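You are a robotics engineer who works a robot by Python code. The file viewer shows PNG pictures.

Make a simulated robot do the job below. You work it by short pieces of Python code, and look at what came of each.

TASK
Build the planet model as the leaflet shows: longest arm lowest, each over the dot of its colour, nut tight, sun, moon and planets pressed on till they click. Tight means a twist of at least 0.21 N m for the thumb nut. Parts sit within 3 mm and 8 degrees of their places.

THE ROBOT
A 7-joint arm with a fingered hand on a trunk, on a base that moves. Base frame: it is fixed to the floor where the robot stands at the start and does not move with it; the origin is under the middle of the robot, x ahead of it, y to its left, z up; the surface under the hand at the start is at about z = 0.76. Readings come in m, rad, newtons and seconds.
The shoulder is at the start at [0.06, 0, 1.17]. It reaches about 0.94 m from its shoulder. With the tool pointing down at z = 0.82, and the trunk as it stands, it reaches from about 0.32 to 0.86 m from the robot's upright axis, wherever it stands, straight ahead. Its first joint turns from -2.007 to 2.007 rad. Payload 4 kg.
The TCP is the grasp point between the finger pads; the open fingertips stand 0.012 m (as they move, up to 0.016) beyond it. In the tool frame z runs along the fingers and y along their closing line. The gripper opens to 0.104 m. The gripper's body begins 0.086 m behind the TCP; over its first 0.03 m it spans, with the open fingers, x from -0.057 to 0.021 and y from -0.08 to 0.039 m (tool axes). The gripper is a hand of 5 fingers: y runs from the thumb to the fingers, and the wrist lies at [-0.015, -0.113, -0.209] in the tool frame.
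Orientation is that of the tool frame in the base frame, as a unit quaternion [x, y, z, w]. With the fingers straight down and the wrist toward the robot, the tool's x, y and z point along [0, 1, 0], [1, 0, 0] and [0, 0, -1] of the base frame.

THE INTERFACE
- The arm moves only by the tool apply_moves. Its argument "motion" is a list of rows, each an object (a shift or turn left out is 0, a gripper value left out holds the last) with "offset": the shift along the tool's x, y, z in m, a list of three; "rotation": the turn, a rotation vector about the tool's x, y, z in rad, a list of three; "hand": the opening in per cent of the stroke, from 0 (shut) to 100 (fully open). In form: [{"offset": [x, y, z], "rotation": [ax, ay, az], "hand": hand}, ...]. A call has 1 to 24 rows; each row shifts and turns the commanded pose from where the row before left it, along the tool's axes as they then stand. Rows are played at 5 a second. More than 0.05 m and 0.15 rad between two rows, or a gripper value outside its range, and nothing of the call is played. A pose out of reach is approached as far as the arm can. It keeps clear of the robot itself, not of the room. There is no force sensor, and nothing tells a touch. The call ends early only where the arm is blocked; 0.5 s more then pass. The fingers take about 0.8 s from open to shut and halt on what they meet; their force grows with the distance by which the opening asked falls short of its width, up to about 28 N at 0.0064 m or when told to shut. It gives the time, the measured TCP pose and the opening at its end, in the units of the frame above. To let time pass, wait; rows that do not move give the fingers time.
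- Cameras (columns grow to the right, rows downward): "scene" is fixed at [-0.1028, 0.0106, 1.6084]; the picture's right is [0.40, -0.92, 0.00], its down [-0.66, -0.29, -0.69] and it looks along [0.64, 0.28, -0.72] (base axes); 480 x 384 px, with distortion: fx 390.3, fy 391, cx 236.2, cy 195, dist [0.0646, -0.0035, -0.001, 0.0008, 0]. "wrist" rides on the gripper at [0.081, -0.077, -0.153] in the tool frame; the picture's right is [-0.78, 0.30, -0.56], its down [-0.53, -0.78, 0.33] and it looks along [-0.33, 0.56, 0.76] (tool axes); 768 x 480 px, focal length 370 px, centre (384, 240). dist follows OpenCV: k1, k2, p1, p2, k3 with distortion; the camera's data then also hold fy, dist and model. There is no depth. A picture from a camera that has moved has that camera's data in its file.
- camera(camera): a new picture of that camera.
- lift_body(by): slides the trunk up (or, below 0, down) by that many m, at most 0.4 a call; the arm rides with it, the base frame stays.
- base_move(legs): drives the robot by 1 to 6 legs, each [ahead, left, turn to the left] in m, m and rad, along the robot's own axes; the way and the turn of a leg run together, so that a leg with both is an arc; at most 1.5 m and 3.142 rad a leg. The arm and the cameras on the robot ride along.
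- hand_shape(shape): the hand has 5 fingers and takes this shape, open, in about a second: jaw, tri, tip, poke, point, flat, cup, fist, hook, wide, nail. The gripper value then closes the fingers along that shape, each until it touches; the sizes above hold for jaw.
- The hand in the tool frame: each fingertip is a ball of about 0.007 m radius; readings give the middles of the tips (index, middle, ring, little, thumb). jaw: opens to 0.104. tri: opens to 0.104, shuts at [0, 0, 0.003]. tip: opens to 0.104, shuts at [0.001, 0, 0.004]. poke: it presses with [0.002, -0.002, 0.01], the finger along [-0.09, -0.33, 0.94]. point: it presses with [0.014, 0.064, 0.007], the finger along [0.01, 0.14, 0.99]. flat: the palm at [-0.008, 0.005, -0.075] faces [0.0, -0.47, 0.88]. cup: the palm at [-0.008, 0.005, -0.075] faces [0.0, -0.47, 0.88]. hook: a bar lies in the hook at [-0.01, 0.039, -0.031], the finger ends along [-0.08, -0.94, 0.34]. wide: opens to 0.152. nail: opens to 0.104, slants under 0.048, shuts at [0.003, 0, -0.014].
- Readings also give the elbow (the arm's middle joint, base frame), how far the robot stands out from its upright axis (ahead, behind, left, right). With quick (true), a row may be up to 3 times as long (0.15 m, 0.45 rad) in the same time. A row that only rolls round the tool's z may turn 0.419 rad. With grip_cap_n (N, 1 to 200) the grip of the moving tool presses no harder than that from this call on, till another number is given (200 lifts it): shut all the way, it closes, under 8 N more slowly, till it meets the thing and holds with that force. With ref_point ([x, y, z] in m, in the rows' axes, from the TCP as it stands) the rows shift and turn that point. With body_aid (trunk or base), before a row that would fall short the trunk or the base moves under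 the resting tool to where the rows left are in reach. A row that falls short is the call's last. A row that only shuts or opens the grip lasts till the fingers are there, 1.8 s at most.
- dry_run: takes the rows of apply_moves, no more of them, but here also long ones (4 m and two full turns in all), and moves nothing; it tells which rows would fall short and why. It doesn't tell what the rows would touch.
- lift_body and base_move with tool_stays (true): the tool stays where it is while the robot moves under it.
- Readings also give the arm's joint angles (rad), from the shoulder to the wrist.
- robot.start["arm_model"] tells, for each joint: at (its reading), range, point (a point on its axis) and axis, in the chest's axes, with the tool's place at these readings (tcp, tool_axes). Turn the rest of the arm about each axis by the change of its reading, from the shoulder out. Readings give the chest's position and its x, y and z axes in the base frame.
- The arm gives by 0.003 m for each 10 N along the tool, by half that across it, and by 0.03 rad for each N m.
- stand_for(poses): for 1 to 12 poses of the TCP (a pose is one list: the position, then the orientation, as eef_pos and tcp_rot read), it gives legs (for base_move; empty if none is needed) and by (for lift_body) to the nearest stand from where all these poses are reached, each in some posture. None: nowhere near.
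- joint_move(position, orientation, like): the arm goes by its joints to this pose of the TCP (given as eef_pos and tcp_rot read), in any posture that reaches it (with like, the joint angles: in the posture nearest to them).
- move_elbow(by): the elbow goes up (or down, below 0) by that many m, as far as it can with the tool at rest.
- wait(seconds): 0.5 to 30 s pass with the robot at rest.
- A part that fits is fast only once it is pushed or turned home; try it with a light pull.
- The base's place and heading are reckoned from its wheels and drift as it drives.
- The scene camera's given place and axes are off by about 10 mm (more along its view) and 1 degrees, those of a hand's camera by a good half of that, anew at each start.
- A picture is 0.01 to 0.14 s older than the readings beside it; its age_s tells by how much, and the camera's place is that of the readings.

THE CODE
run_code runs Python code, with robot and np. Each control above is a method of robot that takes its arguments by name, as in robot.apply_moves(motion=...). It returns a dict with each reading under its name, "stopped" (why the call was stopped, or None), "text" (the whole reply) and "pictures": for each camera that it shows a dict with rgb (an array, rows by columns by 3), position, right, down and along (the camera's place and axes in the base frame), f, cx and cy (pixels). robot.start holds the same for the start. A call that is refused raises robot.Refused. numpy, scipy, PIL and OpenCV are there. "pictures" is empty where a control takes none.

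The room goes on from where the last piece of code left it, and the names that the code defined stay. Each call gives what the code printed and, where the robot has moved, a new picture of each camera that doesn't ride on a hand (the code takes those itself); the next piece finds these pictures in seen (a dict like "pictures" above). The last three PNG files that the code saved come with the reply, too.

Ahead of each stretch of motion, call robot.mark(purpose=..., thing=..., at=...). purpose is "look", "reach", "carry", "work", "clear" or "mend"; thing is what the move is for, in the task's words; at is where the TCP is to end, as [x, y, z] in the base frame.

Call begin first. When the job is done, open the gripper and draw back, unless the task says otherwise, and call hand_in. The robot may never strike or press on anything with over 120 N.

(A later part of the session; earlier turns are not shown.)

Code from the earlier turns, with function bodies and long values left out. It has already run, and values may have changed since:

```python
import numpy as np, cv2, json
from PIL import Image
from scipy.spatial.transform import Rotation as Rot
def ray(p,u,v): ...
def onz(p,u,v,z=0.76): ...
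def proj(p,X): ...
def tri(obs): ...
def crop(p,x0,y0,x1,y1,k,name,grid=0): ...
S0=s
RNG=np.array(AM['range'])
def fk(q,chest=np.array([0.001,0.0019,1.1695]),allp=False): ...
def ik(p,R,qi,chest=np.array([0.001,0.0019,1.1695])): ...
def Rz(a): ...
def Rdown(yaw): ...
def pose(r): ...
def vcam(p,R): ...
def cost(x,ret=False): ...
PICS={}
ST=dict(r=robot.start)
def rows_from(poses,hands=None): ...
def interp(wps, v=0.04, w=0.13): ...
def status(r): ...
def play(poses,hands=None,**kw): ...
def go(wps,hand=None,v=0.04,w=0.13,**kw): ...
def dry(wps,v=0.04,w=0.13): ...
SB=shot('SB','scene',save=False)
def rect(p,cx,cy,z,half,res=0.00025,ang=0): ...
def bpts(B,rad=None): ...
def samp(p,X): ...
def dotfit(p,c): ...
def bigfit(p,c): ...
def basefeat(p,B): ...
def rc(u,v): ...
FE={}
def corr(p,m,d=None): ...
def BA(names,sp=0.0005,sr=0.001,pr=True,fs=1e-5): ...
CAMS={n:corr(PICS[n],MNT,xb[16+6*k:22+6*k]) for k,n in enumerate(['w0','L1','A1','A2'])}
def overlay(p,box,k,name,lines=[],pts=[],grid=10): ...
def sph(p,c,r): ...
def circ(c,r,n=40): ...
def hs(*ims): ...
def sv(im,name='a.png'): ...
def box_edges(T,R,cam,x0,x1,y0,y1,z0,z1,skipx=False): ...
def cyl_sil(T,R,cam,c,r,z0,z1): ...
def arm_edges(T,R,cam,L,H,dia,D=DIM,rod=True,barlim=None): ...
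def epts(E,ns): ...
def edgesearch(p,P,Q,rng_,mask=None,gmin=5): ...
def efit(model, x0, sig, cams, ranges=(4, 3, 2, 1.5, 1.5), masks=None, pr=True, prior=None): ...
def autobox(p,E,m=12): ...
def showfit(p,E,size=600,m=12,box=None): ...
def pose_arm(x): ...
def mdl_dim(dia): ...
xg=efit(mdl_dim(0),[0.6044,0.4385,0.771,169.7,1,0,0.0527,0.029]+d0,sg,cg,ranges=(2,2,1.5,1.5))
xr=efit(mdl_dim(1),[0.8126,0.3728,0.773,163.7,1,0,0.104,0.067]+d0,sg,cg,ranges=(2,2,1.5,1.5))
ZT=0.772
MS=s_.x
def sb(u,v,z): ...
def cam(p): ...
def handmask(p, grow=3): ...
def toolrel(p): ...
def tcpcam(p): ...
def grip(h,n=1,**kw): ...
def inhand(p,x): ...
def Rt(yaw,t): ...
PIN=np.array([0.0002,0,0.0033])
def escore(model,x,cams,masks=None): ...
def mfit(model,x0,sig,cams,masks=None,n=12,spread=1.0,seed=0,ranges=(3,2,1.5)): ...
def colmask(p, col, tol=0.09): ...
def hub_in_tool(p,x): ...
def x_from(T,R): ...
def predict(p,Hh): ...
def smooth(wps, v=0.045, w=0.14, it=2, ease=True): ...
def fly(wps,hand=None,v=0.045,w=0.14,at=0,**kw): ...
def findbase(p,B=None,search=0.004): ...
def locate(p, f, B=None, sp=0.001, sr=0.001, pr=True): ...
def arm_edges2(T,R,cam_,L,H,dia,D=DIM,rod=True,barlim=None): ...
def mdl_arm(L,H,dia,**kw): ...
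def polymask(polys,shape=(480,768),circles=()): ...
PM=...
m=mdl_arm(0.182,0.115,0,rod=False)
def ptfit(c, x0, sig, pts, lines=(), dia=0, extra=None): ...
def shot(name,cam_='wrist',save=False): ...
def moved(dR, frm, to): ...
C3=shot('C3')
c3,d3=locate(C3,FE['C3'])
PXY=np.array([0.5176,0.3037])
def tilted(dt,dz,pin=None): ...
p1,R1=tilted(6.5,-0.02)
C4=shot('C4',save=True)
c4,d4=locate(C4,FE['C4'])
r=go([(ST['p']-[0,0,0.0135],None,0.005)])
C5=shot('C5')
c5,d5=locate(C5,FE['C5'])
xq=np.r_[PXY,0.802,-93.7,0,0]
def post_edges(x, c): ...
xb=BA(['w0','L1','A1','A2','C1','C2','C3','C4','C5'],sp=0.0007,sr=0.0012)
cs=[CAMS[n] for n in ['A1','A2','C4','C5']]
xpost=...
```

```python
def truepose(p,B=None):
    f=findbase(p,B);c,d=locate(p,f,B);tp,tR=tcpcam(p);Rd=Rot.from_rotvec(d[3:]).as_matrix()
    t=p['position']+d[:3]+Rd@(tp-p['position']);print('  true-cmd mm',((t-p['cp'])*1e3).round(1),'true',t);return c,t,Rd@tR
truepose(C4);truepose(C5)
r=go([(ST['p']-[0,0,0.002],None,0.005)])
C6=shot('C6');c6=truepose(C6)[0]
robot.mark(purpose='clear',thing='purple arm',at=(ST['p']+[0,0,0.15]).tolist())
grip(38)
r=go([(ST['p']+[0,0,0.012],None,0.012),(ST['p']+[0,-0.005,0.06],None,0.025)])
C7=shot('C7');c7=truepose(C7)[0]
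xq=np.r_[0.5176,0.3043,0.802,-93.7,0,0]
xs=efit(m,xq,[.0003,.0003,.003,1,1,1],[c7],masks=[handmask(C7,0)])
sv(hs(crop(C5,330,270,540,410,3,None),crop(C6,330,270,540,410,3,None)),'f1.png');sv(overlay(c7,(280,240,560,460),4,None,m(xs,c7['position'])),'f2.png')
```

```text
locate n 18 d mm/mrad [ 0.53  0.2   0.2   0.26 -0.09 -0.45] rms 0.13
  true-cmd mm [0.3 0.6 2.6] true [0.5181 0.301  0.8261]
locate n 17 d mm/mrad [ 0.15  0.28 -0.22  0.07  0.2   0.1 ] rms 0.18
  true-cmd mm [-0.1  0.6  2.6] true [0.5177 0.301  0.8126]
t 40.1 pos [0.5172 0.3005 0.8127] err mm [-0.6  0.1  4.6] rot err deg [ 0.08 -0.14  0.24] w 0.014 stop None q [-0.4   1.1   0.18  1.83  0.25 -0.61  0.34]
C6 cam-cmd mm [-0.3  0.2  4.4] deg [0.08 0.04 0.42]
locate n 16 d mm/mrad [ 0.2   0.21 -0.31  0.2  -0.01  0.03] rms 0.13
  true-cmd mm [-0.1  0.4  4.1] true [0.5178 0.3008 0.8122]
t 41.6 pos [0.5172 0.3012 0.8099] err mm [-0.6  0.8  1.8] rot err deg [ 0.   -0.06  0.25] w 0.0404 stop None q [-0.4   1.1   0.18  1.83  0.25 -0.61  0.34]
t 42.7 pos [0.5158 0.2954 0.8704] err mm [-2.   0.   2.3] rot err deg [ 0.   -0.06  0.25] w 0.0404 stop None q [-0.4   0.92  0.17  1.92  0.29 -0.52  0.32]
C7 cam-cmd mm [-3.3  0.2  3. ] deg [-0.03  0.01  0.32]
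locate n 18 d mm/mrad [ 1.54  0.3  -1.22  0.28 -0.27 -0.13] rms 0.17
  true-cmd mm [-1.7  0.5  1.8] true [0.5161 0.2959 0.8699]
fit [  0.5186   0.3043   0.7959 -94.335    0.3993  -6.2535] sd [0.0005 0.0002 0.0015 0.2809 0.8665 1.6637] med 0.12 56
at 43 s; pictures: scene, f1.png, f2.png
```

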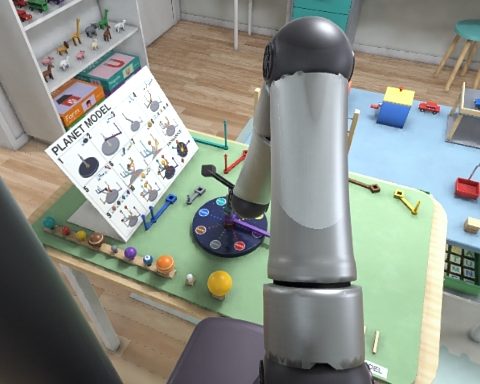

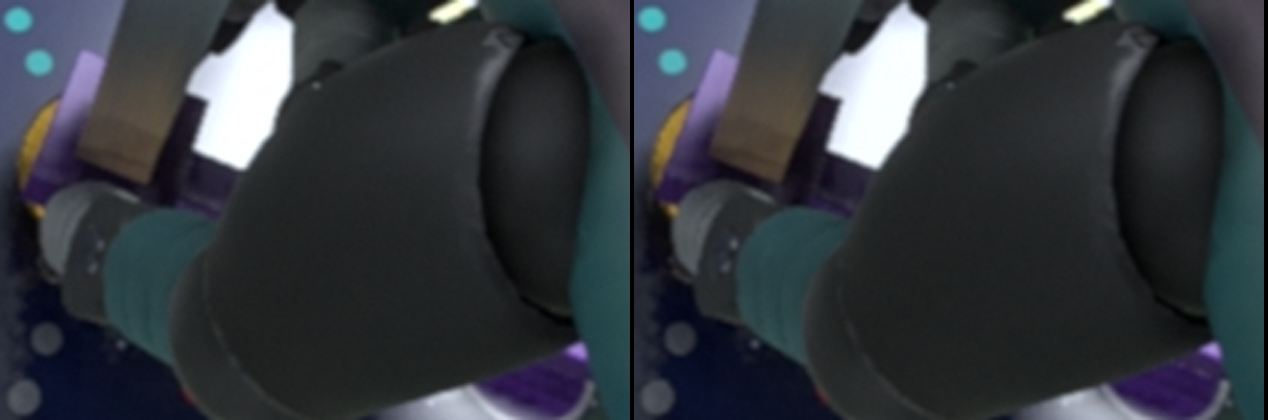

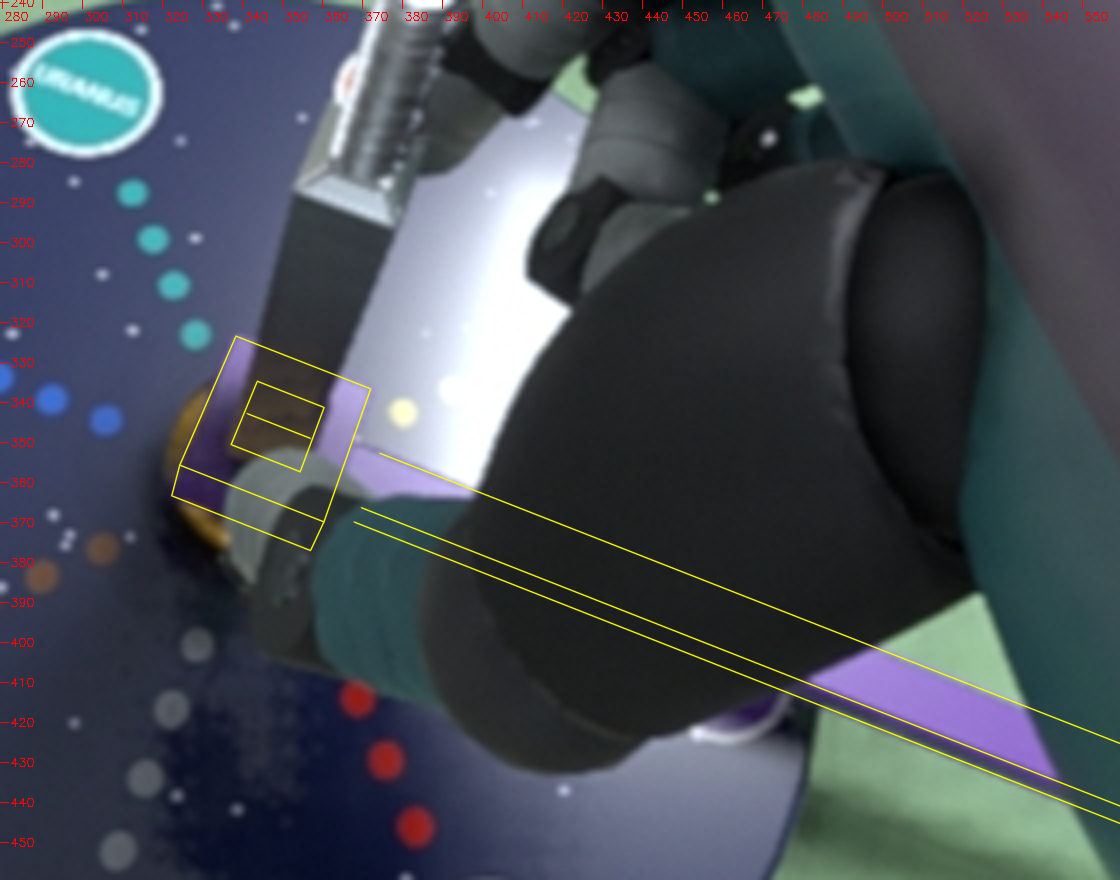

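```python
C=CAMS;SC=corr(SB,MS)
LBR=tri([(C['L1'],288.5,85),(C['A1'],313,18),(C['A2'],489,132),(C['C1'],238,128)]);print(LBR)
LBR=LBR[0]
def onx(p,u,v,x): d=ray(p,u,v);return p['position']+d*(x-p['position'][0])/d[0]
print(onx(SC,440/3-.33,197/3-.33,0.778),onx(SC,134/3-.33,452/3-.33,0.359),onx(SC,378/3-.33,725/3-.33,0.358),onx(C['A2'],590,0,0.778),onx(C['C1'],148,0,0.778),onz(SC,200/3,662/3,ZT+.003))
print('teal flange',tri([(C['A1'],403.5,11),(C['C1'],311,61),(C['A2'],565,149)]))
def boxpts(x0,x1,y0,y1,z0,z1,s=0.008):
    g=lambda a,b:np.linspace(a,b,max(2,int((b-a)/s)+1));P=np.array(np.meshgrid(g(x0,x1),g(y0,y1),g(z0,z1))).reshape(3,-1).T
    k=(P[:,0]==x0)|(P[:,0]==x1)|(P[:,1]==y0)|(P[:,1]==y1)|(P[:,2]==z0)|(P[:,2]==z1);return np.c_[P[k],np.zeros(k.sum())]
def caps(a,b,r,n=8): return np.c_[np.linspace(a,b,n),np.full(n,r)]
def handmodel(op=0.04,shape='tip'):
    y=op/2+0.007;P={}
    P['body']=boxpts(-0.057,0.021,-0.07,0.039,-0.116,-0.078)
    P['index']=np.vstack([caps([0.001,y,0.004],[0.006,y+0.012,-0.035],0.008),caps([0.006,y+0.012,-0.035],[0.01,0.03,-0.085],0.01)])
    if shape=='tri': P['index']=np.vstack([P['index']+[0.007,0,0,0],P['index']+[-0.011,0,0,0]])
    P['thumb']=np.vstack([caps([0,-y,0.003],[0,-y-0.012,-0.035],0.009),caps([0,-y-0.012,-0.04],[0.002,-0.052,-0.09],0.017)])
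    P['curl']=boxpts(-0.052,-0.003 if shape=='tip' else -0.018,-0.012,0.04,-0.08,-0.036)
    P['wrist']=np.vstack([caps([-0.015,-0.035,-0.115],[-0.015,-0.08,-0.165],0.04),caps([-0.015,-0.09,-0.18],[-0.015,-0.113,-0.209],0.052)])
    P['cam']=np.vstack([[[0.087,-0.084,-0.162,0.03]],caps([0.08,-0.085,-0.165],[0,-0.095,-0.185],0.01)])
    return P
LEAF=dict(o=np.array([0.358,0.533,0.776]),u=np.array([0.42,-0.005,0]),v=np.array([0,0.138,0.265]))
def d_leaf(X):
    o,u,v=LEAF['o'],LEAF['u'],LEAF['v'];a=np.clip((X-o)@u/(u@u),0,1);b=np.clip((X-o)@v/(v@v),0,1);return np.linalg.norm(X-o-np.outer(a,u)-np.outer(b,v),axis=1)-0.003
def d_seg(X,a,b,r):
    a=np.array(a);b=np.array(b);t=np.clip((X-a)@(b-a)/((b-a)@(b-a)+1e-12),0,1);return np.linalg.norm(X-a-np.outer(t,b-a),axis=1)-r
def clear(p,R,obs,op=0.04,shape='tip',top=3):
    out=[]
    for k,P in handmodel(op,shape).items():
        X=P[:,:3]@R.T+p
        for n,o in obs.items():
            d=(d_leaf(X) if o is None else d_seg(X,*o))-P[:,3];out.append((round(d.min()*1e3),k,n))
    return sorted(out)[:top]
obs={'leaf':None,'rod':((0.8154,0.4476,0.772),(0.8154,0.4476,0.885),0.005)}
for psi in (45,135):
    for t in (0,8,16,24,32):
        R=Rt(psi,t);print(psi,t,clear(np.array([0.8153,0.6125,0.7795])-R@PIN,R,obs))
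```

```text
(array([0.7771, 0.5284, 0.7793]), [array([-0.2,  0.8]), array([-0.4,  0.1]), array([-0.1,  0.5]), array([ 0.1, -1.2])])
[0.778  0.6781 1.0343] [0.359  0.6775 1.0349] [0.358  0.5264 0.783 ] [0.778 0.637 0.972] [0.778  0.6034 0.908 ] [0.3599 0.7181 0.775 ]
teal flange (array([0.8166, 0.4477, 0.8789]), [array([-0.7,  0.5]), array([ 0.9, -1.9]), array([-0.9, -0.2])])
45 0 [(-30, 'cam', 'leaf'), (-17, 'thumb', 'leaf'), (-16, 'wrist', 'leaf')]
45 8 [(-11, 'cam', 'leaf'), (-10, 'thumb', 'leaf'), (-2, 'wrist', 'leaf')]
45 16 [(-2, 'thumb', 'leaf'), (0, 'body', 'leaf'), (8, 'cam', 'leaf')]
45 24 [(4, 'thumb', 'leaf'), (9, 'body', 'leaf'), (11, 'wrist', 'rod')]
45 32 [(-7, 'wrist', 'rod'), (9, 'thumb', 'leaf'), (19, 'body', 'leaf')]
135 0 [(16, 'body', 'leaf'), (30, 'wrist', 'leaf'), (33, 'index', 'leaf')]
135 8 [(31, 'body', 'leaf'), (43, 'index', 'leaf'), (43, 'wrist', 'leaf')]
135 16 [(47, 'body', 'leaf'), (54, 'index', 'leaf'), (57, 'wrist', 'leaf')]
135 24 [(61, 'body', 'leaf'), (65, 'index', 'leaf'), (68, 'thumb', 'leaf')]
135 32 [(68, 'thumb', 'leaf'), (73, 'body', 'leaf'), (77, 'index', 'leaf')]
at 43 s; pictures: none, as the robot has not moved
```

```python
LEAF.update(o=np.array([0.358,0.528,0.779]),u=np.array([0.42,0.0,0]),v=np.array([0,0.150,0.255]))
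def margin(q): return np.minimum(q-RNG[:,0],RNG[:,1]-q).min()
def bestik(p,R,chest,n=6,qi=None):
    rg=np.random.default_rng(1);sols=[]
    for k in range(n):
        q_=qi if (k==0 and qi is not None) else np.array([0,1.0,0,1.4,0,0,0])+rg.normal(0,1,7)*[.5,.3,.5,.3,1,.8,1.5]
        q,e=ik(p,R,q_,chest)
        if e<1e-3: sols.append((margin(q),q))
    sols.sort(key=lambda a:-a[0]);return sols
def follow(path,q,chest,pr=True):
    for p_,R in path:
        q,e=ik(np.array(p_),R,q,chest)
        if pr: print('   ',np.round(p_,3),q.round(2),'m',round(margin(q),2),'err',round(e,4))
    return q
R=Rt(135,12);pT=np.array([0.8153,0.6125,0.7795])-R@PIN
for X,Y,Z in [(0.22,0.36,1.17),(0.22,0.45,1.17),(0.25,0.42,1.17),(0.25,0.42,1.10)]:
    print(X,Y,Z,[(round(a,2),q.round(2)) for a,q in bestik(pT,R,np.array([X,Y,Z]))[:2]])
print(robot.stand_for(poses=[pT.tolist()+Rot.from_matrix(R).as_quat().tolist()])['text'])
for X,Y in [(0.1,0.25),(0.05,0.25),(0.1,0.1),(0.22,0.42)]:
  for z in (0.82,0.95):
    print(X,Y,z,[(round(a,2),q.round(2)) for a,q in bestik(np.array([0.5176,0.3043,z]),Rt(-94,24),np.array([X,Y,1.17]))[:2]])
```

```text
0.22 0.36 1.17 []
0.22 0.45 1.17 [(np.float64(0.19), array([-0.17,  1.73,  0.17,  0.23,  0.25,  1.71, -2.13])), (np.float64(0.19), array([-0.09,  1.79,  1.04,  0.23, -0.62,  1.73, -2.03]))]
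0.25 0.42 1.17 [(np.float64(0.49), array([-0.15,  1.59,  0.34,  0.55,  0.1 ,  1.52, -2.08])), (np.float64(0.48), array([-0.21,  1.58,  0.13,  0.55,  0.32,  1.53, -2.14]))]
0.25 0.42 1.1 [(np.float64(0.47), array([-0.1 ,  1.43,  0.41,  0.7 ,  0.05,  1.54, -2.03])), (np.float64(0.46), array([-0.18,  1.41,  0.19,  0.7 ,  0.26,  1.55, -2.1 ]))]
legs: [[0.675, 1.05, 0.0]]
by: 0.0
0.1 0.25 0.82 [(np.float64(0.59), array([-0.1 ,  1.13,  0.5 ,  2.06,  1.5 , -1.2 ,  0.58])), (np.float64(0.59), array([-0.23,  1.07,  0.36,  2.06,  1.58, -1.07,  0.59]))]
0.1 0.25 0.95 [(np.float64(0.47), array([-0.04,  0.7 ,  0.62,  2.18,  1.81, -1.19,  0.29])), (np.float64(0.47), array([-0.36,  0.61,  0.25,  2.18,  1.96, -0.99,  0.22]))]
0.05 0.25 0.82 [(np.float64(0.73), array([-0.05,  1.14,  0.51,  1.93,  1.51, -1.2 ,  0.43])), (np.float64(0.73), array([-0.19,  1.08,  0.35,  1.93,  1.61, -1.06,  0.43]))]
0.05 0.25 0.95 [(np.float64(0.61), array([ 0.01,  0.75,  0.61,  2.04,  1.78, -1.21,  0.18])), (np.float64(0.61), array([-0.31,  0.66,  0.23,  2.04,  1.95, -1.  ,  0.1 ]))]
0.1 0.1 0.82 [(np.float64(0.84), array([-0.64,  1.11,  0.3 ,  1.73,  2.02, -1.12,  0.4 ])), (np.float64(0.76), array([-0.5 ,  1.16,  0.48,  1.73,  1.88, -1.25,  0.46]))]
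0.1 0.1 0.95 [(np.float64(0.72), array([-0.55,  0.78,  0.42,  1.84,  2.14, -1.28,  0.23])), (np.float64(0.7), array([-0.57,  0.78,  0.39,  1.84,  2.16, -1.27,  0.22]))]
0.22 0.42 0.82 [(np.float64(0.16), array([ 0.26,  1.19,  0.21,  2.5 ,  0.82, -1.24,  0.99])), (np.float64(0.16), array([ 0.56,  1.28,  0.41,  2.5 ,  0.77, -1.46,  0.77]))]
0.22 0.42 0.95 []
at 43 s; pictures: scene
```

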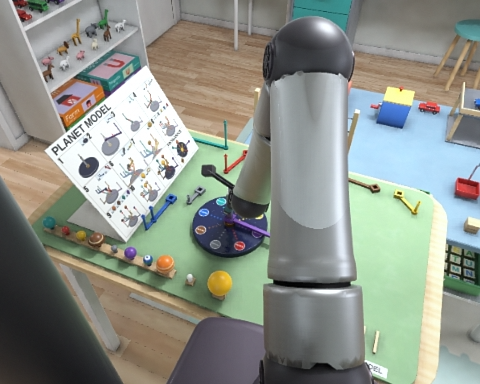

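```python
sv(hs(crop(S0,40,250,220,384,6,None,20),crop(S0,410,230,480,384,5,None,20)),'f1.png')
for z in (0,0.1,0.2,0.3): print(z,onz(SC,130,295,z),onz(SC,196,322,z))
print('chest',onz(SC,203,319,1.07),onz(SC,168,383,1.07))
for t,in ((0,),(5,)):
  R=Rt(135,t);pT=np.array([0.8153,0.6125,0.7795])-R@PIN
  print(robot.stand_for(poses=[pT.tolist()+Rot.from_matrix(R).as_quat().tolist()])['text'])
  for X,Y,Z in [(0.22,0.38,1.17),(0.22,0.38,1.12),(0.24,0.39,1.17)]:
    print(t,X,Y,Z,[(round(a,2),q.round(2)) for a,q in bestik(pT,R,np.array([X,Y,Z]),n=4)[:1]])
```

```text
0 [0.5515 0.8196 0.    ] [ 0.5526  0.4852 -0.    ]
0.1 [0.5107 0.7697 0.1   ] [0.5117 0.4562 0.1   ]
0.2 [0.47   0.7197 0.2   ] [0.4709 0.4272 0.2   ]
0.3 [0.4292 0.6698 0.3   ] [0.43   0.3982 0.3   ]
chest [0.1234 0.1677 1.07  ] [0.0298 0.1704 1.07  ]
legs: [[0.225, 0.375, 0.0]]
by: -0.1
0 0.22 0.38 1.17 [(np.float64(0.53), array([-0.14,  1.58,  0.4 ,  0.56,  0.13,  1.37, -2.19]))]
0 0.22 0.38 1.12 [(np.float64(0.63), array([-0.11,  1.47,  0.45,  0.67,  0.09,  1.38, -2.14]))]
0 0.24 0.39 1.17 [(np.float64(0.71), array([-0.07,  1.52,  0.47,  0.75,  0.05,  1.28, -2.18]))]
legs: [[0.675, 1.05, 0.0]]
by: 0.0
5 0.22 0.38 1.17 [(np.float64(0.33), array([-0.22,  1.66,  0.29,  0.36,  0.21,  1.53, -2.13]))]
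5 0.22 0.38 1.12 [(np.float64(0.48), array([-0.18,  1.53,  0.37,  0.51,  0.14,  1.52, -2.09]))]
5 0.24 0.39 1.17 [(np.float64(0.58), array([-0.14,  1.57,  0.4 ,  0.61,  0.1 ,  1.4 , -2.13]))]
at 43 s; pictures: scene, f1.png
```

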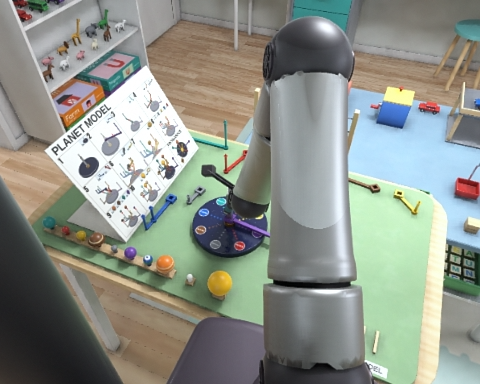

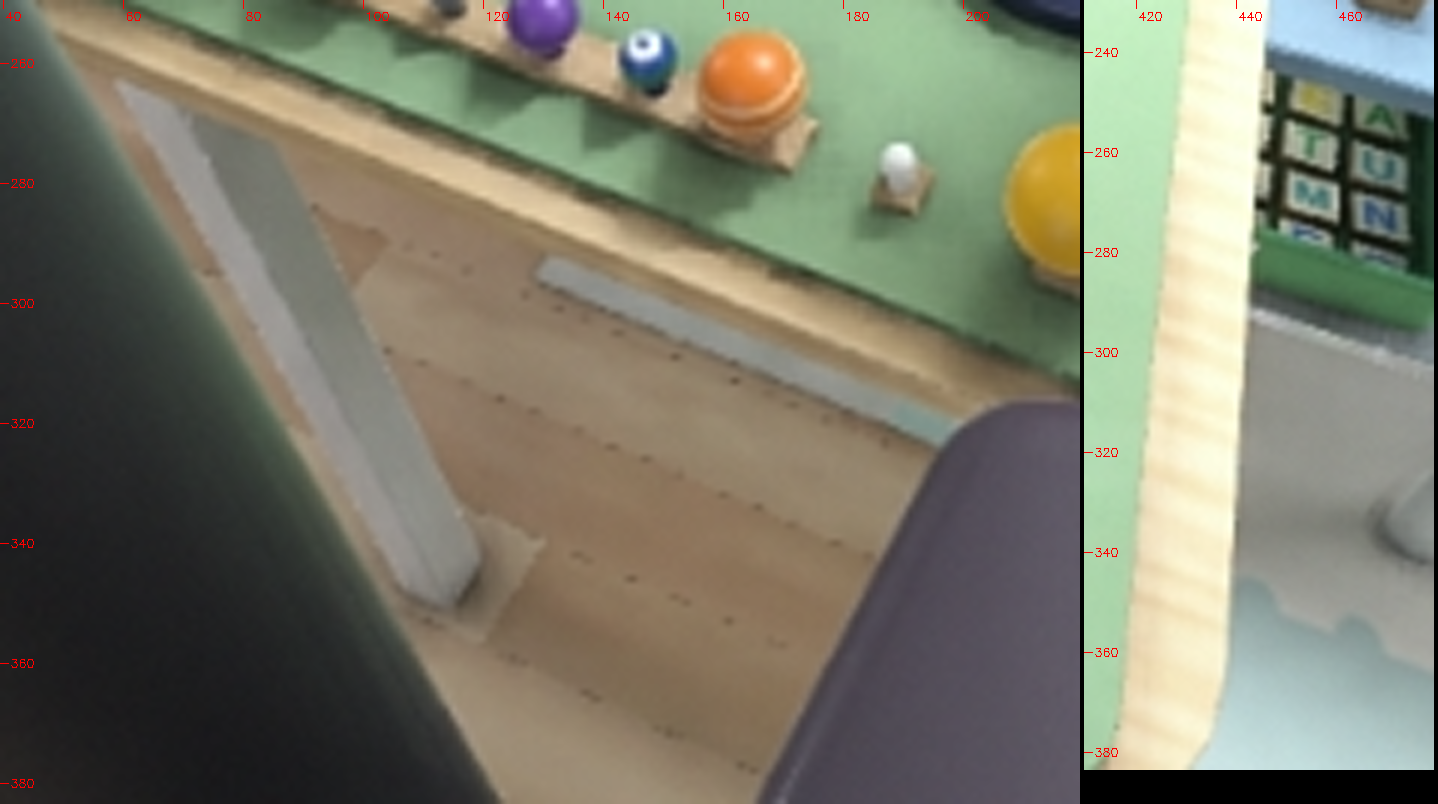

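```python
wp=[((0.516,0.29,0.97),ST['R']),((0.54,0.19,1.0),Rt(60,10)),((0.57,0.13,0.99),Rt(135,4))]
ps=smooth(wp);follow(ps[::3]+ps[-1:],np.array(ST['r']['joint angles']),np.array([0,0,1.17]));dry(wp)
```

```text
[0.517 0.294 0.892] [-0.41  0.87  0.16  1.92  0.32 -0.47  0.31] m 0.73 err 0.0
    [0.521 0.269 0.976] [-0.14  0.65  0.34  1.96  0.05 -0.21  0.22] m 0.69 err 0.0
    [0.53  0.233 0.987] [ 0.35  0.8   0.78  1.85 -0.22  0.09 -0.18] m 0.8 err 0.0
    [0.539 0.197 0.998] [ 0.52  0.95  0.99  1.68 -0.3   0.48 -0.59] m 0.97 err 0.0
    [0.548 0.175 0.997] [ 0.54  1.11  1.1   1.48 -0.34  0.84 -0.99] m 1.16 err 0.0
    [0.557 0.156 0.994] [ 0.48  1.22  1.14  1.26 -0.39  1.19 -1.34] m 0.81 err 0.0
    [0.566 0.137 0.991] [ 0.37  1.29  1.15  1.05 -0.46  1.51 -1.69] m 0.5 err 0.0
    [0.57 0.13 0.99] [ 0.33  1.31  1.15  0.98 -0.5   1.62 -1.82] m 0.39 err 0.0
every row is in reach
fingertips at the last pose, as now bent (base frame): [[0.551, 0.149, 0.987], [0.581, 0.137, 1.038], [0.595, 0.145, 1.044], [0.605, 0.152, 1.05], [0.59, 0.11, 0.988]]
at 43 s; pictures: scene
```

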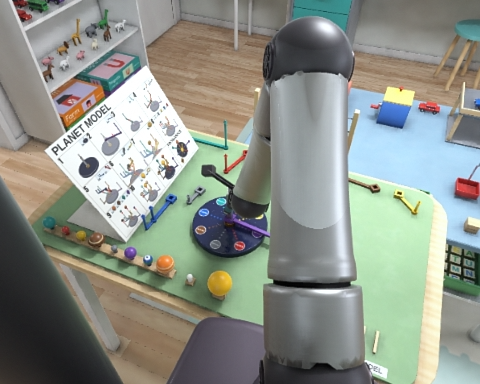

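```python
robot.mark(purpose='reach',thing='teal arm',at=[0.815,0.612,0.783])
r=fly(wp);print(r['elbow'],r['stands out'],r['robot x, y, heading'])
D1=shot('D1',save=True);cD=truepose(D1)[0]
```

```text
t 47.4 pos [0.5703 0.1297 0.9914] err mm [ 0.3 -0.3  1.4] rot err deg [0.26 0.08 0.06] w 0.0403 stop None q [ 0.38  1.4   1.35  1.   -0.68  1.67 -1.74]
[0.3804, -0.1253, 1.2302] [0.736, 0.276, 0.276, 0.276] [0.002, 0.0008, -0.002]
D1 cam-cmd mm [ 0.7 -0.7  1. ] deg [0.29 0.09 0.17]
locate n 20 d mm/mrad [ 0.9   1.74  0.47  0.58 -0.48 -0.94] rms 0.07
  true-cmd mm [1.8 1.2 1.5] true [0.5718 0.1312 0.9915]
at 47 s; pictures: scene, D1.png
```

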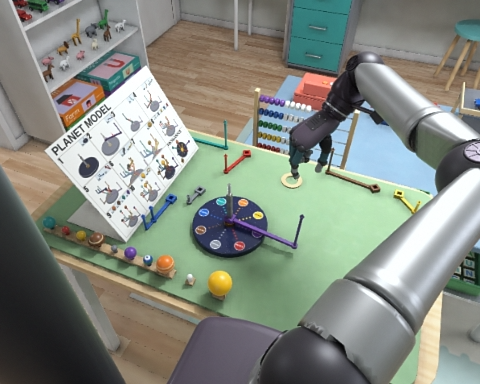

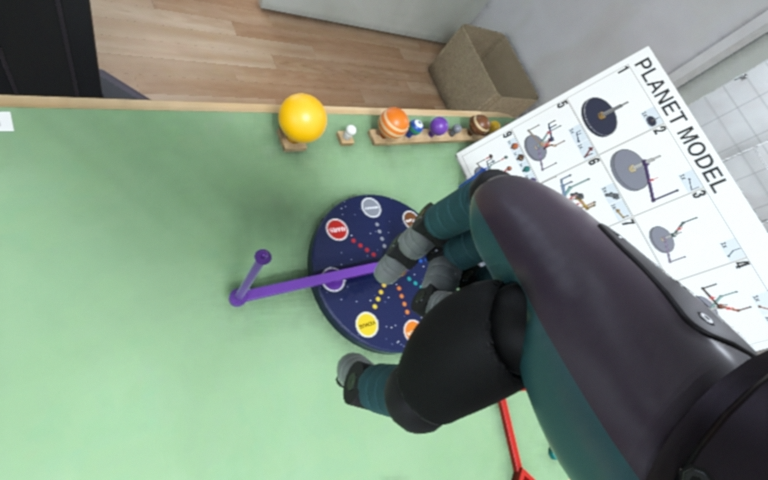

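```python
FE['D1']=findbase(D1)
names=['w0','L1','A1','A2','C1','C2','C3','C4','C5','D1']
xb=BA(names,sp=0.0007,sr=0.0012)
MNT=xb[:7];BASE=xb[7:11];RAD=xb[11:16]
for n in names: CAMS[n]=locate(PICS[n],FE[n],pr=False)[0]
cD=CAMS['D1'];print('box foot',onz(cD,430,72,0),onz(cD,445,105,0),'wall',onz(cD,265,10,0),onz(cD,440,42,0))
r0=ST['r']
r=robot.base_move(legs=[[0.228,0.385,0]]);print(r['text']);ST['r']=r
D2=shot('D2',save=True)
```

```text
cost 123.55884684170715 535
mount [ 0.0049 -0.0025  0.0027  0.0019 -0.0002  0.0034 -0.    ] [0.0007 0.0007 0.001  0.0012 0.0013 0.0022 0.    ]
base [ 0.5173  0.3036  0.7879 -3.7561] [0.0005 0.0005 0.0012 0.143 ]
rad [0.0278 0.0378 0.0478 0.0578 0.0815] 0.0002486177632959817
w0 [-0.77 -0.34 -0.24 -0.19  0.76  1.07]
L1 [ 0.19  0.03 -0.22 -0.04 -0.12  0.64]
A1 [-0.01 -0.03  0.24  0.    0.08  0.61]
A2 [-0.61 -0.55 -0.17  0.26 -0.19 -0.06]
C1 [ 0.38 -0.28 -0.27  0.22 -0.38 -0.47]
C2 [ 0.07 -0.61 -0.56 -0.38  0.11  0.39]
C3 [-0.34  0.96  1.08  1.13  0.03 -1.03]
C4 [ 0.59  0.14  0.25  0.42 -0.24 -0.34]
C5 [ 0.25  0.23 -0.15  0.18  0.25  0.25]
D1 [ 0.16  0.56  0.22  0.65 -0.4  -1.02]
box foot [-0.6198  1.6744 -0.    ] [-0.3938  1.6666  0.    ] wall [-0.8625  0.7818  0.    ] [-0.8714  1.9026  0.    ]
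time: 50.4
eef_pos: [0.804, 0.5308, 0.9916]
tcp_rot: [-0.384, 0.923, -0.011, -0.032]
gripper_width: 0.0403
shape: tip
fingertips: [[-0.0001, 0.0275, 0.0037], [-0.0091, -0.0027, -0.0482], [-0.025, -0.0074, -0.0542], [-0.0357, -0.0091, -0.0622], [-0.0001, -0.027, 0.0032]]
joint angles: [0.377, 1.393, 1.349, 1.005, -0.675, 1.667, -1.735]
elbow: [0.6145, 0.2745, 1.2314]
trunk travel left (down, up): [-0.749, 0.241]
robot x, y, heading: [0.2379, 0.4, 0.007]
stands out: [0.736, 0.276, 0.276, 0.276]
chest position: [0.2363, 0.3993, 1.1686]
chest axes: [[1.0, 0.0034, -0.0023], [-0.0034, 1.0, -0.0006], [0.0023, 0.0006, 1.0]]
D2 cam-cmd mm [232.9 399.1   2.1] deg [0.19 0.08 0.33]
at 50 s; pictures: scene, D2.png
```

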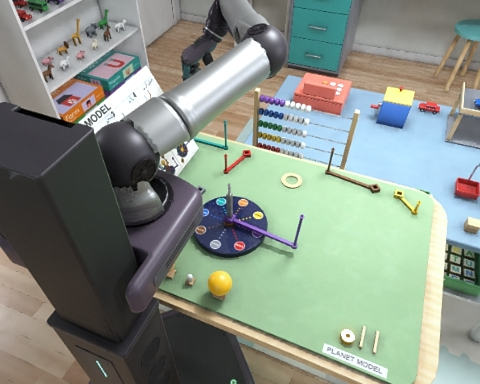

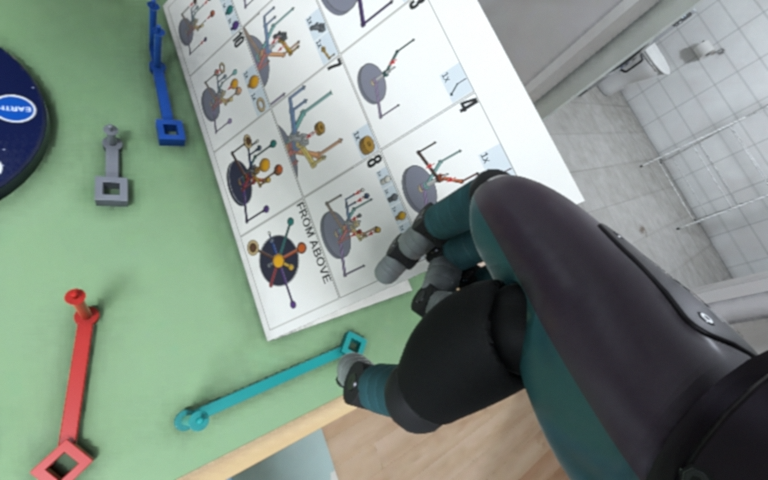

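```python
G=dict(R=np.eye(3),t=np.zeros(3))
def pose(r): return G['R']@np.array(r['eef_pos'])+G['t'],G['R']@Rot.from_quat(r['tcp_rot']).as_matrix()
def xform(p,R,t):
    p['position']=R@p['position']+t
    for k in ('right','down','along'): p[k]=R@p[k]
def shot(name,cam_='wrist',save=False):
    r=robot.camera(camera=cam_);p=dict(r['pictures'][cam_]);p['tp'],p['tR']=pose(ST['r']);p['r']={k:v for k,v in ST['r'].items() if k!='pictures'}
    p['cp'],p['cR']=ST['p'].copy(),ST['R'].copy();PICS[name]=p
    if cam_=='wrist':
        xform(p,G['R'],G['t'])
        tp,tR=tcpcam(p);print(name,'cam-cmd mm',((tp-ST['p'])*1e3).round(1),'deg',np.degrees(Rot.from_matrix(tR@ST['R'].T).as_rotvec()).round(2))
    else: p.update({k:SC[k] for k in ('position','right','down','along')})
    if save: Image.fromarray(p['rgb']).save(name+'.png')
    return p
def regist(p,dx,dy,dth,c):
    # true = Rz(dth)(x-c)+c+(dx,dy): applied to G, the tracked command and the picture
    R=Rz(dth);c=np.array([c[0],c[1],0]);t=c-R@c+[dx,dy,0]
    G['R']=R@G['R'];G['t']=R@G['t']+t;xform(p,R,t)
    for d,a,b in ((ST,'p','R'),(p,'tp','tR'),(p,'cp','cR')): d[a]=R@d[a]+t;d[b]=R@d[b]
def raw(X): return (G['R'].T@(np.array(X,float)-G['t'])).round(4).tolist()
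def mark(purpose,thing,at): robot.mark(purpose=purpose,thing=thing,at=raw(at))
def rebase(p):
    # after a drive: take the tracked command from the picture's data, keeping the usual small sag
    tp,tR=tcpcam(p);ST['p']=tp-[0,0,0.001];ST['R']=tR;p['cp'],p['cR']=ST['p'].copy(),tR.copy()
rebase(D2)
C=CAMS
ARM={}
def fitlying(name,x0,L,H,dia,cams,masks=None,free=True):
    def mm(x,c):
        T,R=pose_arm(np.r_[x[:4],0,0]);return arm_edges2(T,R,c,x[4],x[5],dia)
    x=efit(mm,list(x0)+[L,H],[.003,.003,.002,2,.003,.003],cams,masks=masks,ranges=(3,2,1.5,1.2))
    ARM[name]=dict(x=np.r_[x[:4],0,0],L=x[4],H=x[5],dia=dia);return x
def aedges(name,c,x=None):
    a=ARM[name];T,R=pose_arm(a['x'] if x is None else x);return arm_edges2(T,R,c,a['L'],a['H'],a['dia'])
v=[C[n] for n in ('w0','A1','L1','C1','C4')]
fitlying('grey',xg[:4],0.052,0.028,0,v);fitlying('red',xr[:4],0.104,0.067,1,v)
def reg_parts(p,names,mask,c=(0.7,0.4),rg=(8,6,4,3,2,1.5,1.2),x0=(0,0,0,0)):
    c3=np.array([c[0],c[1],0])
    def mm(x,cp):
        R=Rz(x[2]);t=c3-R@c3+[x[0],x[1],x[3]]
        return [(e-t)@R for n in names for e in aedges(n,R@cp+t)]
    x=efit(mm,x0,[.01,.01,1,.002],[cam(p)],masks=[mask],ranges=rg);return x,mm
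cD2=cam(D2)
e1=ARM['grey']['x'][:3]+[0,0,.012]-onz(cD2,112,187,ZT+.012);e2=ARM['red']['x'][:3]+[0,0,.012]-onz(cD2,62,464,ZT+.012);print(e1,e2)
xg_,mm=reg_parts(D2,['grey','red'],None,x0=((e1+e2)[0]/2,(e1+e2)[1]/2,0,0),rg=(3,2,1.5,1.2))
sv(showfit(cD2,mm(xg_,cD2['position']),1100),'f1.png')
```

```text
fit [  0.6033   0.4382   0.7707 168.9493   0.052    0.0275] sd [0.0001 0.0001 0.0001 0.1134 0.0001 0.0003] med 0.14 577
fit [  0.8132   0.3736   0.7701 163.9285   0.1044   0.0669] sd [0.0002 0.0001 0.0001 0.0631 0.0001 0.0002] med 0.19 758
[-0.0025 -0.007  -0.0013] [-0.0019 -0.0059 -0.0019]
fit [-0.0029 -0.0055  0.1337 -0.0005] sd [0.0001 0.     0.0226 0.0002] med 0.24 279
at 50 s; pictures: f1.png
```

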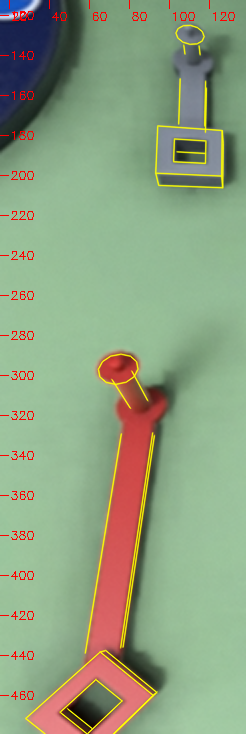

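```python
regist(D2,*xg_[:3],(0.7,0.4));ZT=0.7707
cD2=cam(D2)
fitlying('teal',[0.8153,0.6125,ZT,-90],0.165,0.108,1,[cD2,C['L1'],C['C1']],masks=[handmask(D2,0),polymask([[(0,0),(222,62),(290,84),(280,400),(0,480)]]),polymask([[(148,0),(238,128),(0,420),(0,0)]])])
def pathclear(ps,obs,op=0.04,shape='tip'):
    res=[clear(p_,R_,obs,op,shape,1)[0]+(i,) for i,(p_,R_) in enumerate(ps)];return sorted(res)[:2]
xt=ARM['teal']['x'];Rg=Rt(xt[3]+225,4);xh=Rg[:,0]*[1,1,0]
pg=np.r_[xt[:2],ZT+0.0072]-0.001*xh-Rg@PIN
obs={'leaf':None,'rod':((0.8154,0.4476,0.772),(0.8154,0.4476,0.885),0.005)}
wp=[((0.822,0.575,0.90),Rg),(pg+[0.002,0,0.07],Rg),(pg+[0,0,0.025],Rg)]
print(pathclear(smooth(wp)+[(pg,Rg)],obs));dry(wp+[(pg,Rg)])
```

```text
fit [  0.815    0.6151   0.7705 -89.0393   0.1652   0.1054] sd [0.0001 0.0002 0.0001 0.0586 0.0002 0.0003] med 0.21 387
[(0, 'body', 'leaf', 4), (0, 'index', 'leaf', 3)]
every row is in reach
fingertips at the last pose, as now bent (base frame): [[0.8, 0.641, 0.778], [0.831, 0.629, 0.829], [0.845, 0.638, 0.835], [0.855, 0.645, 0.841], [0.84, 0.603, 0.779]]
at 50 s; pictures: scene
```

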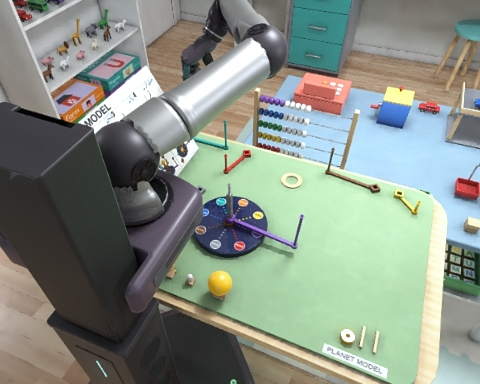

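```python
wp=[((0.842,0.54,0.93),Rg),((0.842,0.585,0.855),Rg),(pg+[0.014,-0.004,0.045],Rg),(pg+[0.004,0,0.02],Rg)]
ps=interp(wp+[(pg,Rg)],0.012);print([clear(p_,R_,obs,top=1)[0][0] for p_,R_ in ps]);dry(wp+[(pg,Rg)])
chest=np.array(ST['r']['chest position']);q=follow(wp+[(pg,Rg)],np.array(ST['r']['joint angles']),chest)
print(fk(q,chest,True)[2])
```

```text
[71, 69, 66, 62, 58, 56, 55, 48, 42, 35, 29, 24, 21, 21, 23, 20, 16, 15, 13, 12, 14, 16, 19, 22]
every row is in reach
fingertips at the last pose, as now bent (base frame): [[0.8, 0.641, 0.778], [0.831, 0.629, 0.829], [0.845, 0.638, 0.835], [0.854, 0.645, 0.841], [0.84, 0.603, 0.779]]
    [0.842 0.54  0.93 ] [ 0.22  1.52  1.29  0.72 -0.74  1.7  -1.88] m 0.31 err 0.0
    [0.842 0.585 0.855] [ 0.08  1.65  1.26  0.58 -0.77  1.62 -1.92] m 0.38 err 0.0
    [0.83  0.612 0.826] [ 0.04  1.69  1.26  0.59 -0.77  1.56 -1.9 ] m 0.44 err 0.0
    [0.82  0.616 0.801] [ 0.05  1.72  1.25  0.62 -0.78  1.51 -1.9 ] m 0.49 err 0.0
    [0.816 0.616 0.781] [ 0.04  1.76  1.24  0.6  -0.79  1.49 -1.92] m 0.51 err 0.0
[[0.295  0.398  1.0688]
 [0.2949 0.3979 1.1688]
 [0.3981 0.3933 1.1496]
 [0.6387 0.3826 1.105 ]
 [0.7281 0.4389 1.0678]
 [0.9181 0.5586 0.9888]
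 [0.8852 0.585  0.9331]]
at 50 s; pictures: scene
```

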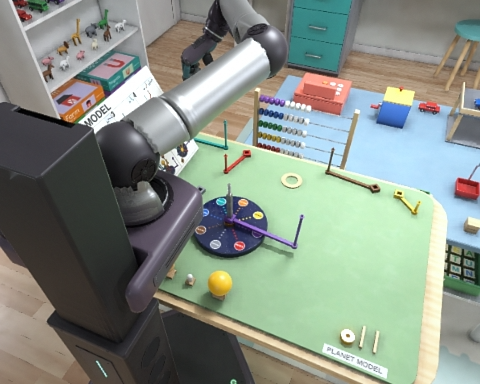

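```python
wpT=[((0.844,0.54,0.93),Rg),((0.844,0.585,0.855),Rg),(pg+[0.024,-0.004,0.048],Rg),(pg+[0.006,0,0.02],Rg)]
print(pathclear(smooth(wpT,v=0.03),obs))
r=fly(wpT,v=0.03)
D3=shot('D3',save=True);c3=cam(D3)
mt=mdl_arm(ARM['teal']['L'],ARM['teal']['H'],1)
x3=efit(mt,xt,[.003,.003,.002,1,.05,.05],[c3],masks=[handmask(D3,0)])
sv(showfit(c3,mt(x3,c3['position']),1100),'f1.png')
```

```text
[(17, 'body', 'leaf', 8), (17, 'body', 'leaf', 9)]
t 52.9 pos [0.8215 0.6177 0.8032] err mm [-0.5  1.6  2. ] rot err deg [-0.09  0.07 -0.14] w 0.0403 stop None q [ 0.03  1.72  1.24  0.59 -0.76  1.52 -1.9 ]
D3 cam-cmd mm [-1.2  1.3  0.6] deg [-0.11 -0.06 -0.12]
fit [  0.8148   0.6147   0.7722 -89.1491   0.0093  -0.0094] sd [0.     0.0002 0.0004 0.03   0.0521 0.0522] med 0.16 209
at 53 s; pictures: scene, D3.png, f1.png
```

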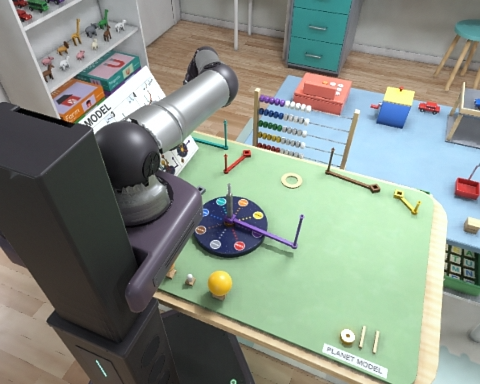

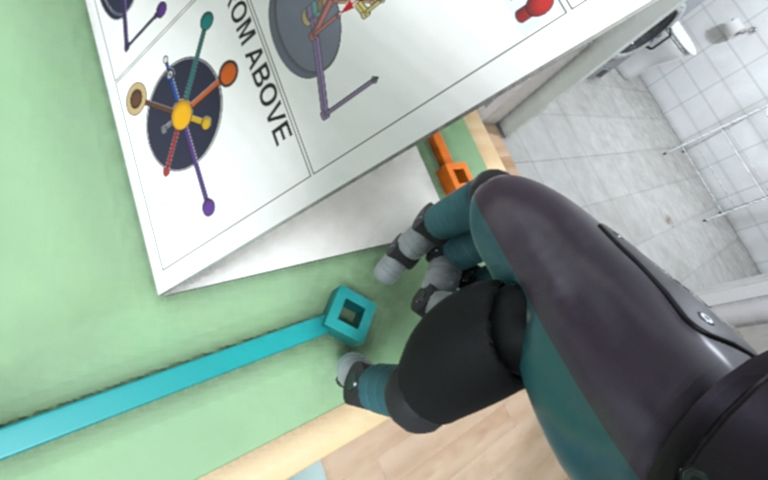

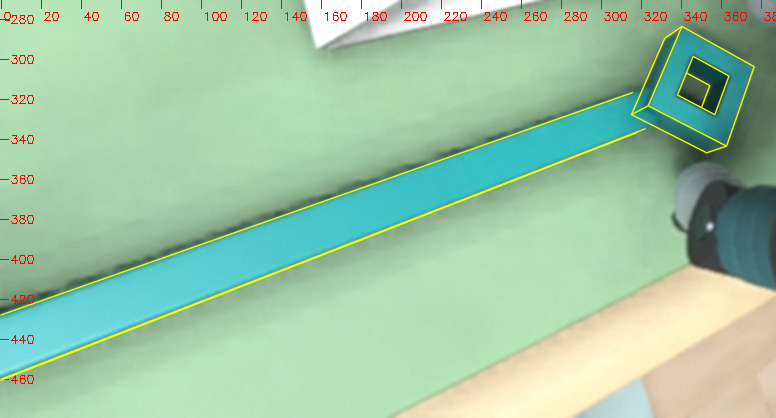

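```python
ho=onz(c3,456,172,ZT+.012);print('orange',ho,onz(c3,436,137,ZT+.006),'foot corner',onz(c3,415,145,ZT+.003),'table edge',onz(c3,479,110,ZT),onz(c3,505,165,ZT))
PIN=np.array([0.0002,-0.001,0.0033])
def aim(p,target,Rn=None,pin=None):
    # command that puts the pinch point at target, both as this picture's data give them
    pin=PIN if pin is None else pin;Rn=ST['R'] if Rn is None else Rn;tp,tR=tcpcam(p);dR=tR@p['cR'].T
    return np.array(target)-dR@Rn@pin-(tp-p['cp'])
pg=aim(D3,x3[:3]+[0,0,0.0072]-0.001*xh)
r=go([(pg+[0,0,0.008],None,0.015),(pg,None,0.008)])
D4=shot('D4');c4=cam(D4);x4=efit(mt,x3,[.003,.003,.002,1,.05,.05],[c4],masks=[handmask(D4,0)]);print(inhand(D4,x4),tcpcam(D4)[0]+tcpcam(D4)[1]@PIN-x4[:3])
sv(hs(showfit(c4,mt(x4,c4['position']),900,box=(280,230,440,400)),crop(D4,400,90,540,220,6,None,20)),'f1.png')
```

```text
orange [0.7382 0.7439 0.7827] [0.702  0.7467 0.7767] foot corner [0.7069 0.7232 0.7737] table edge [0.6681 0.8304 0.7707] [0.7303 0.829  0.7707]
t 53.8 pos [0.8158 0.6159 0.7821] err mm [-0.5  0.7  0.1] rot err deg [ 0.07  0.01 -0.14] w 0.0403 stop None q [ 0.04  1.74  1.22  0.59 -0.77  1.49 -1.92]
D4 cam-cmd mm [-0.8 -0.6  0.5] deg [-0.08 -0.03  0.04]
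fit [  0.8149   0.6136   0.7724 -89.0164   0.0205  -0.0058] sd [0.     0.0002 0.0004 0.0297 0.0531 0.0501] med 0.16 185
(array([ 0.0005, -0.0002,  0.0102]), array([0.0204, 0.0061, 0.    ])) [0.0011 0.     0.0069]
at 54 s; pictures: scene, f1.png
```

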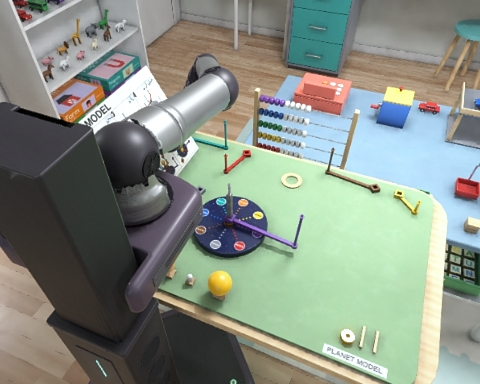

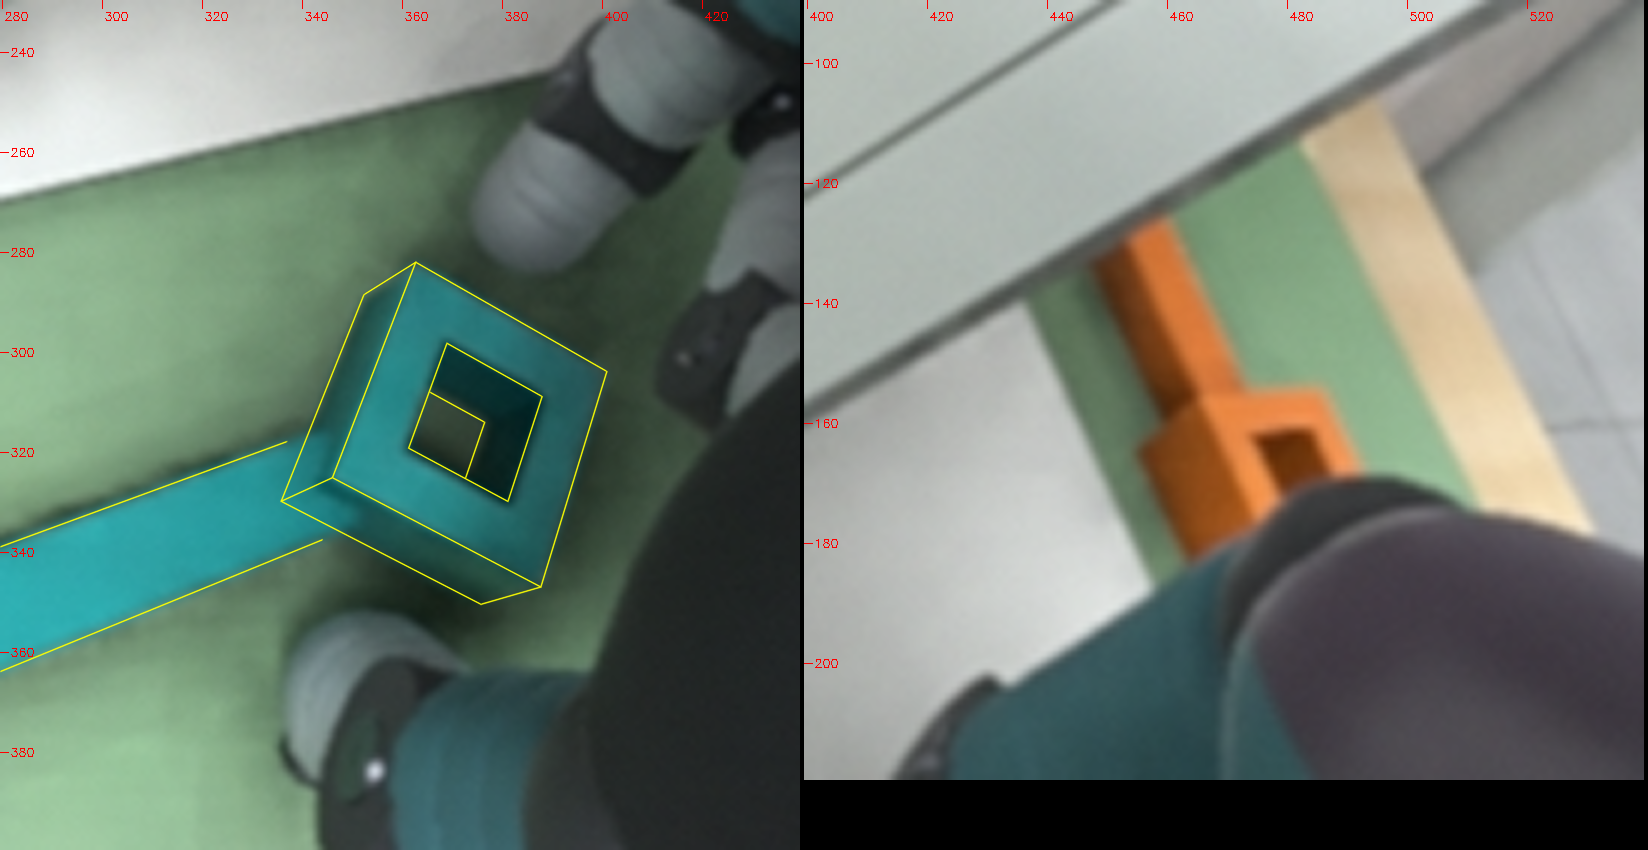

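```python
r=grip(0);print(r['fingertips'])
mark('carry','teal arm',[0.5175,0.304,0.825])
r=fly([(pg+[0.002,0,0.015],None),(pg+[0.024,-0.004,0.05],None),((0.844,0.585,0.86),None)],v=0.018);print(r['fingertips'])
D5=shot('D5',save=True);c5=cam(D5);Hh=hub_in_tool(D4,x4);x0=predict(D5,Hh);x0[4]=3
mtn=mdl_arm(0.165,0.105,1,rod=False)
x5=mfit(mtn,x0,[.002,.002,.002,3,4,4],[c5],masks=[PM],n=10,ranges=(5,3,2,1.5));print(inhand(D5,x5))
sv(showfit(c5,mtn(x5,c5['position']),1500),'f1.png')
```

```text
t 55.5 pos [0.816  0.6163 0.7818] err mm [-0.3  1.1 -0.2] rot err deg [ 0.07  0.01 -0.14] w 0.0141 stop None q [ 0.04  1.74  1.22  0.59 -0.77  1.49 -1.92]
[[0.0001, 0.0141, 0.0041], [-0.0082, -0.0033, -0.0531], [-0.0251, -0.0063, -0.0616], [-0.0355, -0.0091, -0.0665], [-0.0003, -0.0179, 0.0033]]
t 57.6 pos [0.8443 0.5867 0.8588] err mm [ 0.3  1.7 -1.2] rot err deg [ 0.07  0.01 -0.14] w 0.014 stop None q [ 0.06  1.63  1.23  0.55 -0.72  1.63 -1.93]
[[0.0001, 0.0141, 0.0041], [-0.0069, -0.0021, -0.0591], [-0.0259, -0.0043, -0.0658], [-0.037, -0.0061, -0.0692], [-0.0003, -0.0179, 0.0033]]
D5 cam-cmd mm [ 0.5  0.6 -0.9] deg [ 0.05 -0.15  0.  ]
scores [np.float64(98.3), np.float64(98.3), np.float64(94.1), np.float64(88.1), np.float64(86.2)]
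fit [  0.845    0.5841   0.8483 -88.6994   0.2692   1.2761] sd [0.0001 0.0003 0.0005 0.0318 0.4007 0.3804] med 0.1 131
(array([ 0.0001, -0.0014,  0.0108]), array([ 0.2981, -1.2697, -0.003 ]))
at 58 s; pictures: scene, D5.png, f1.png
```

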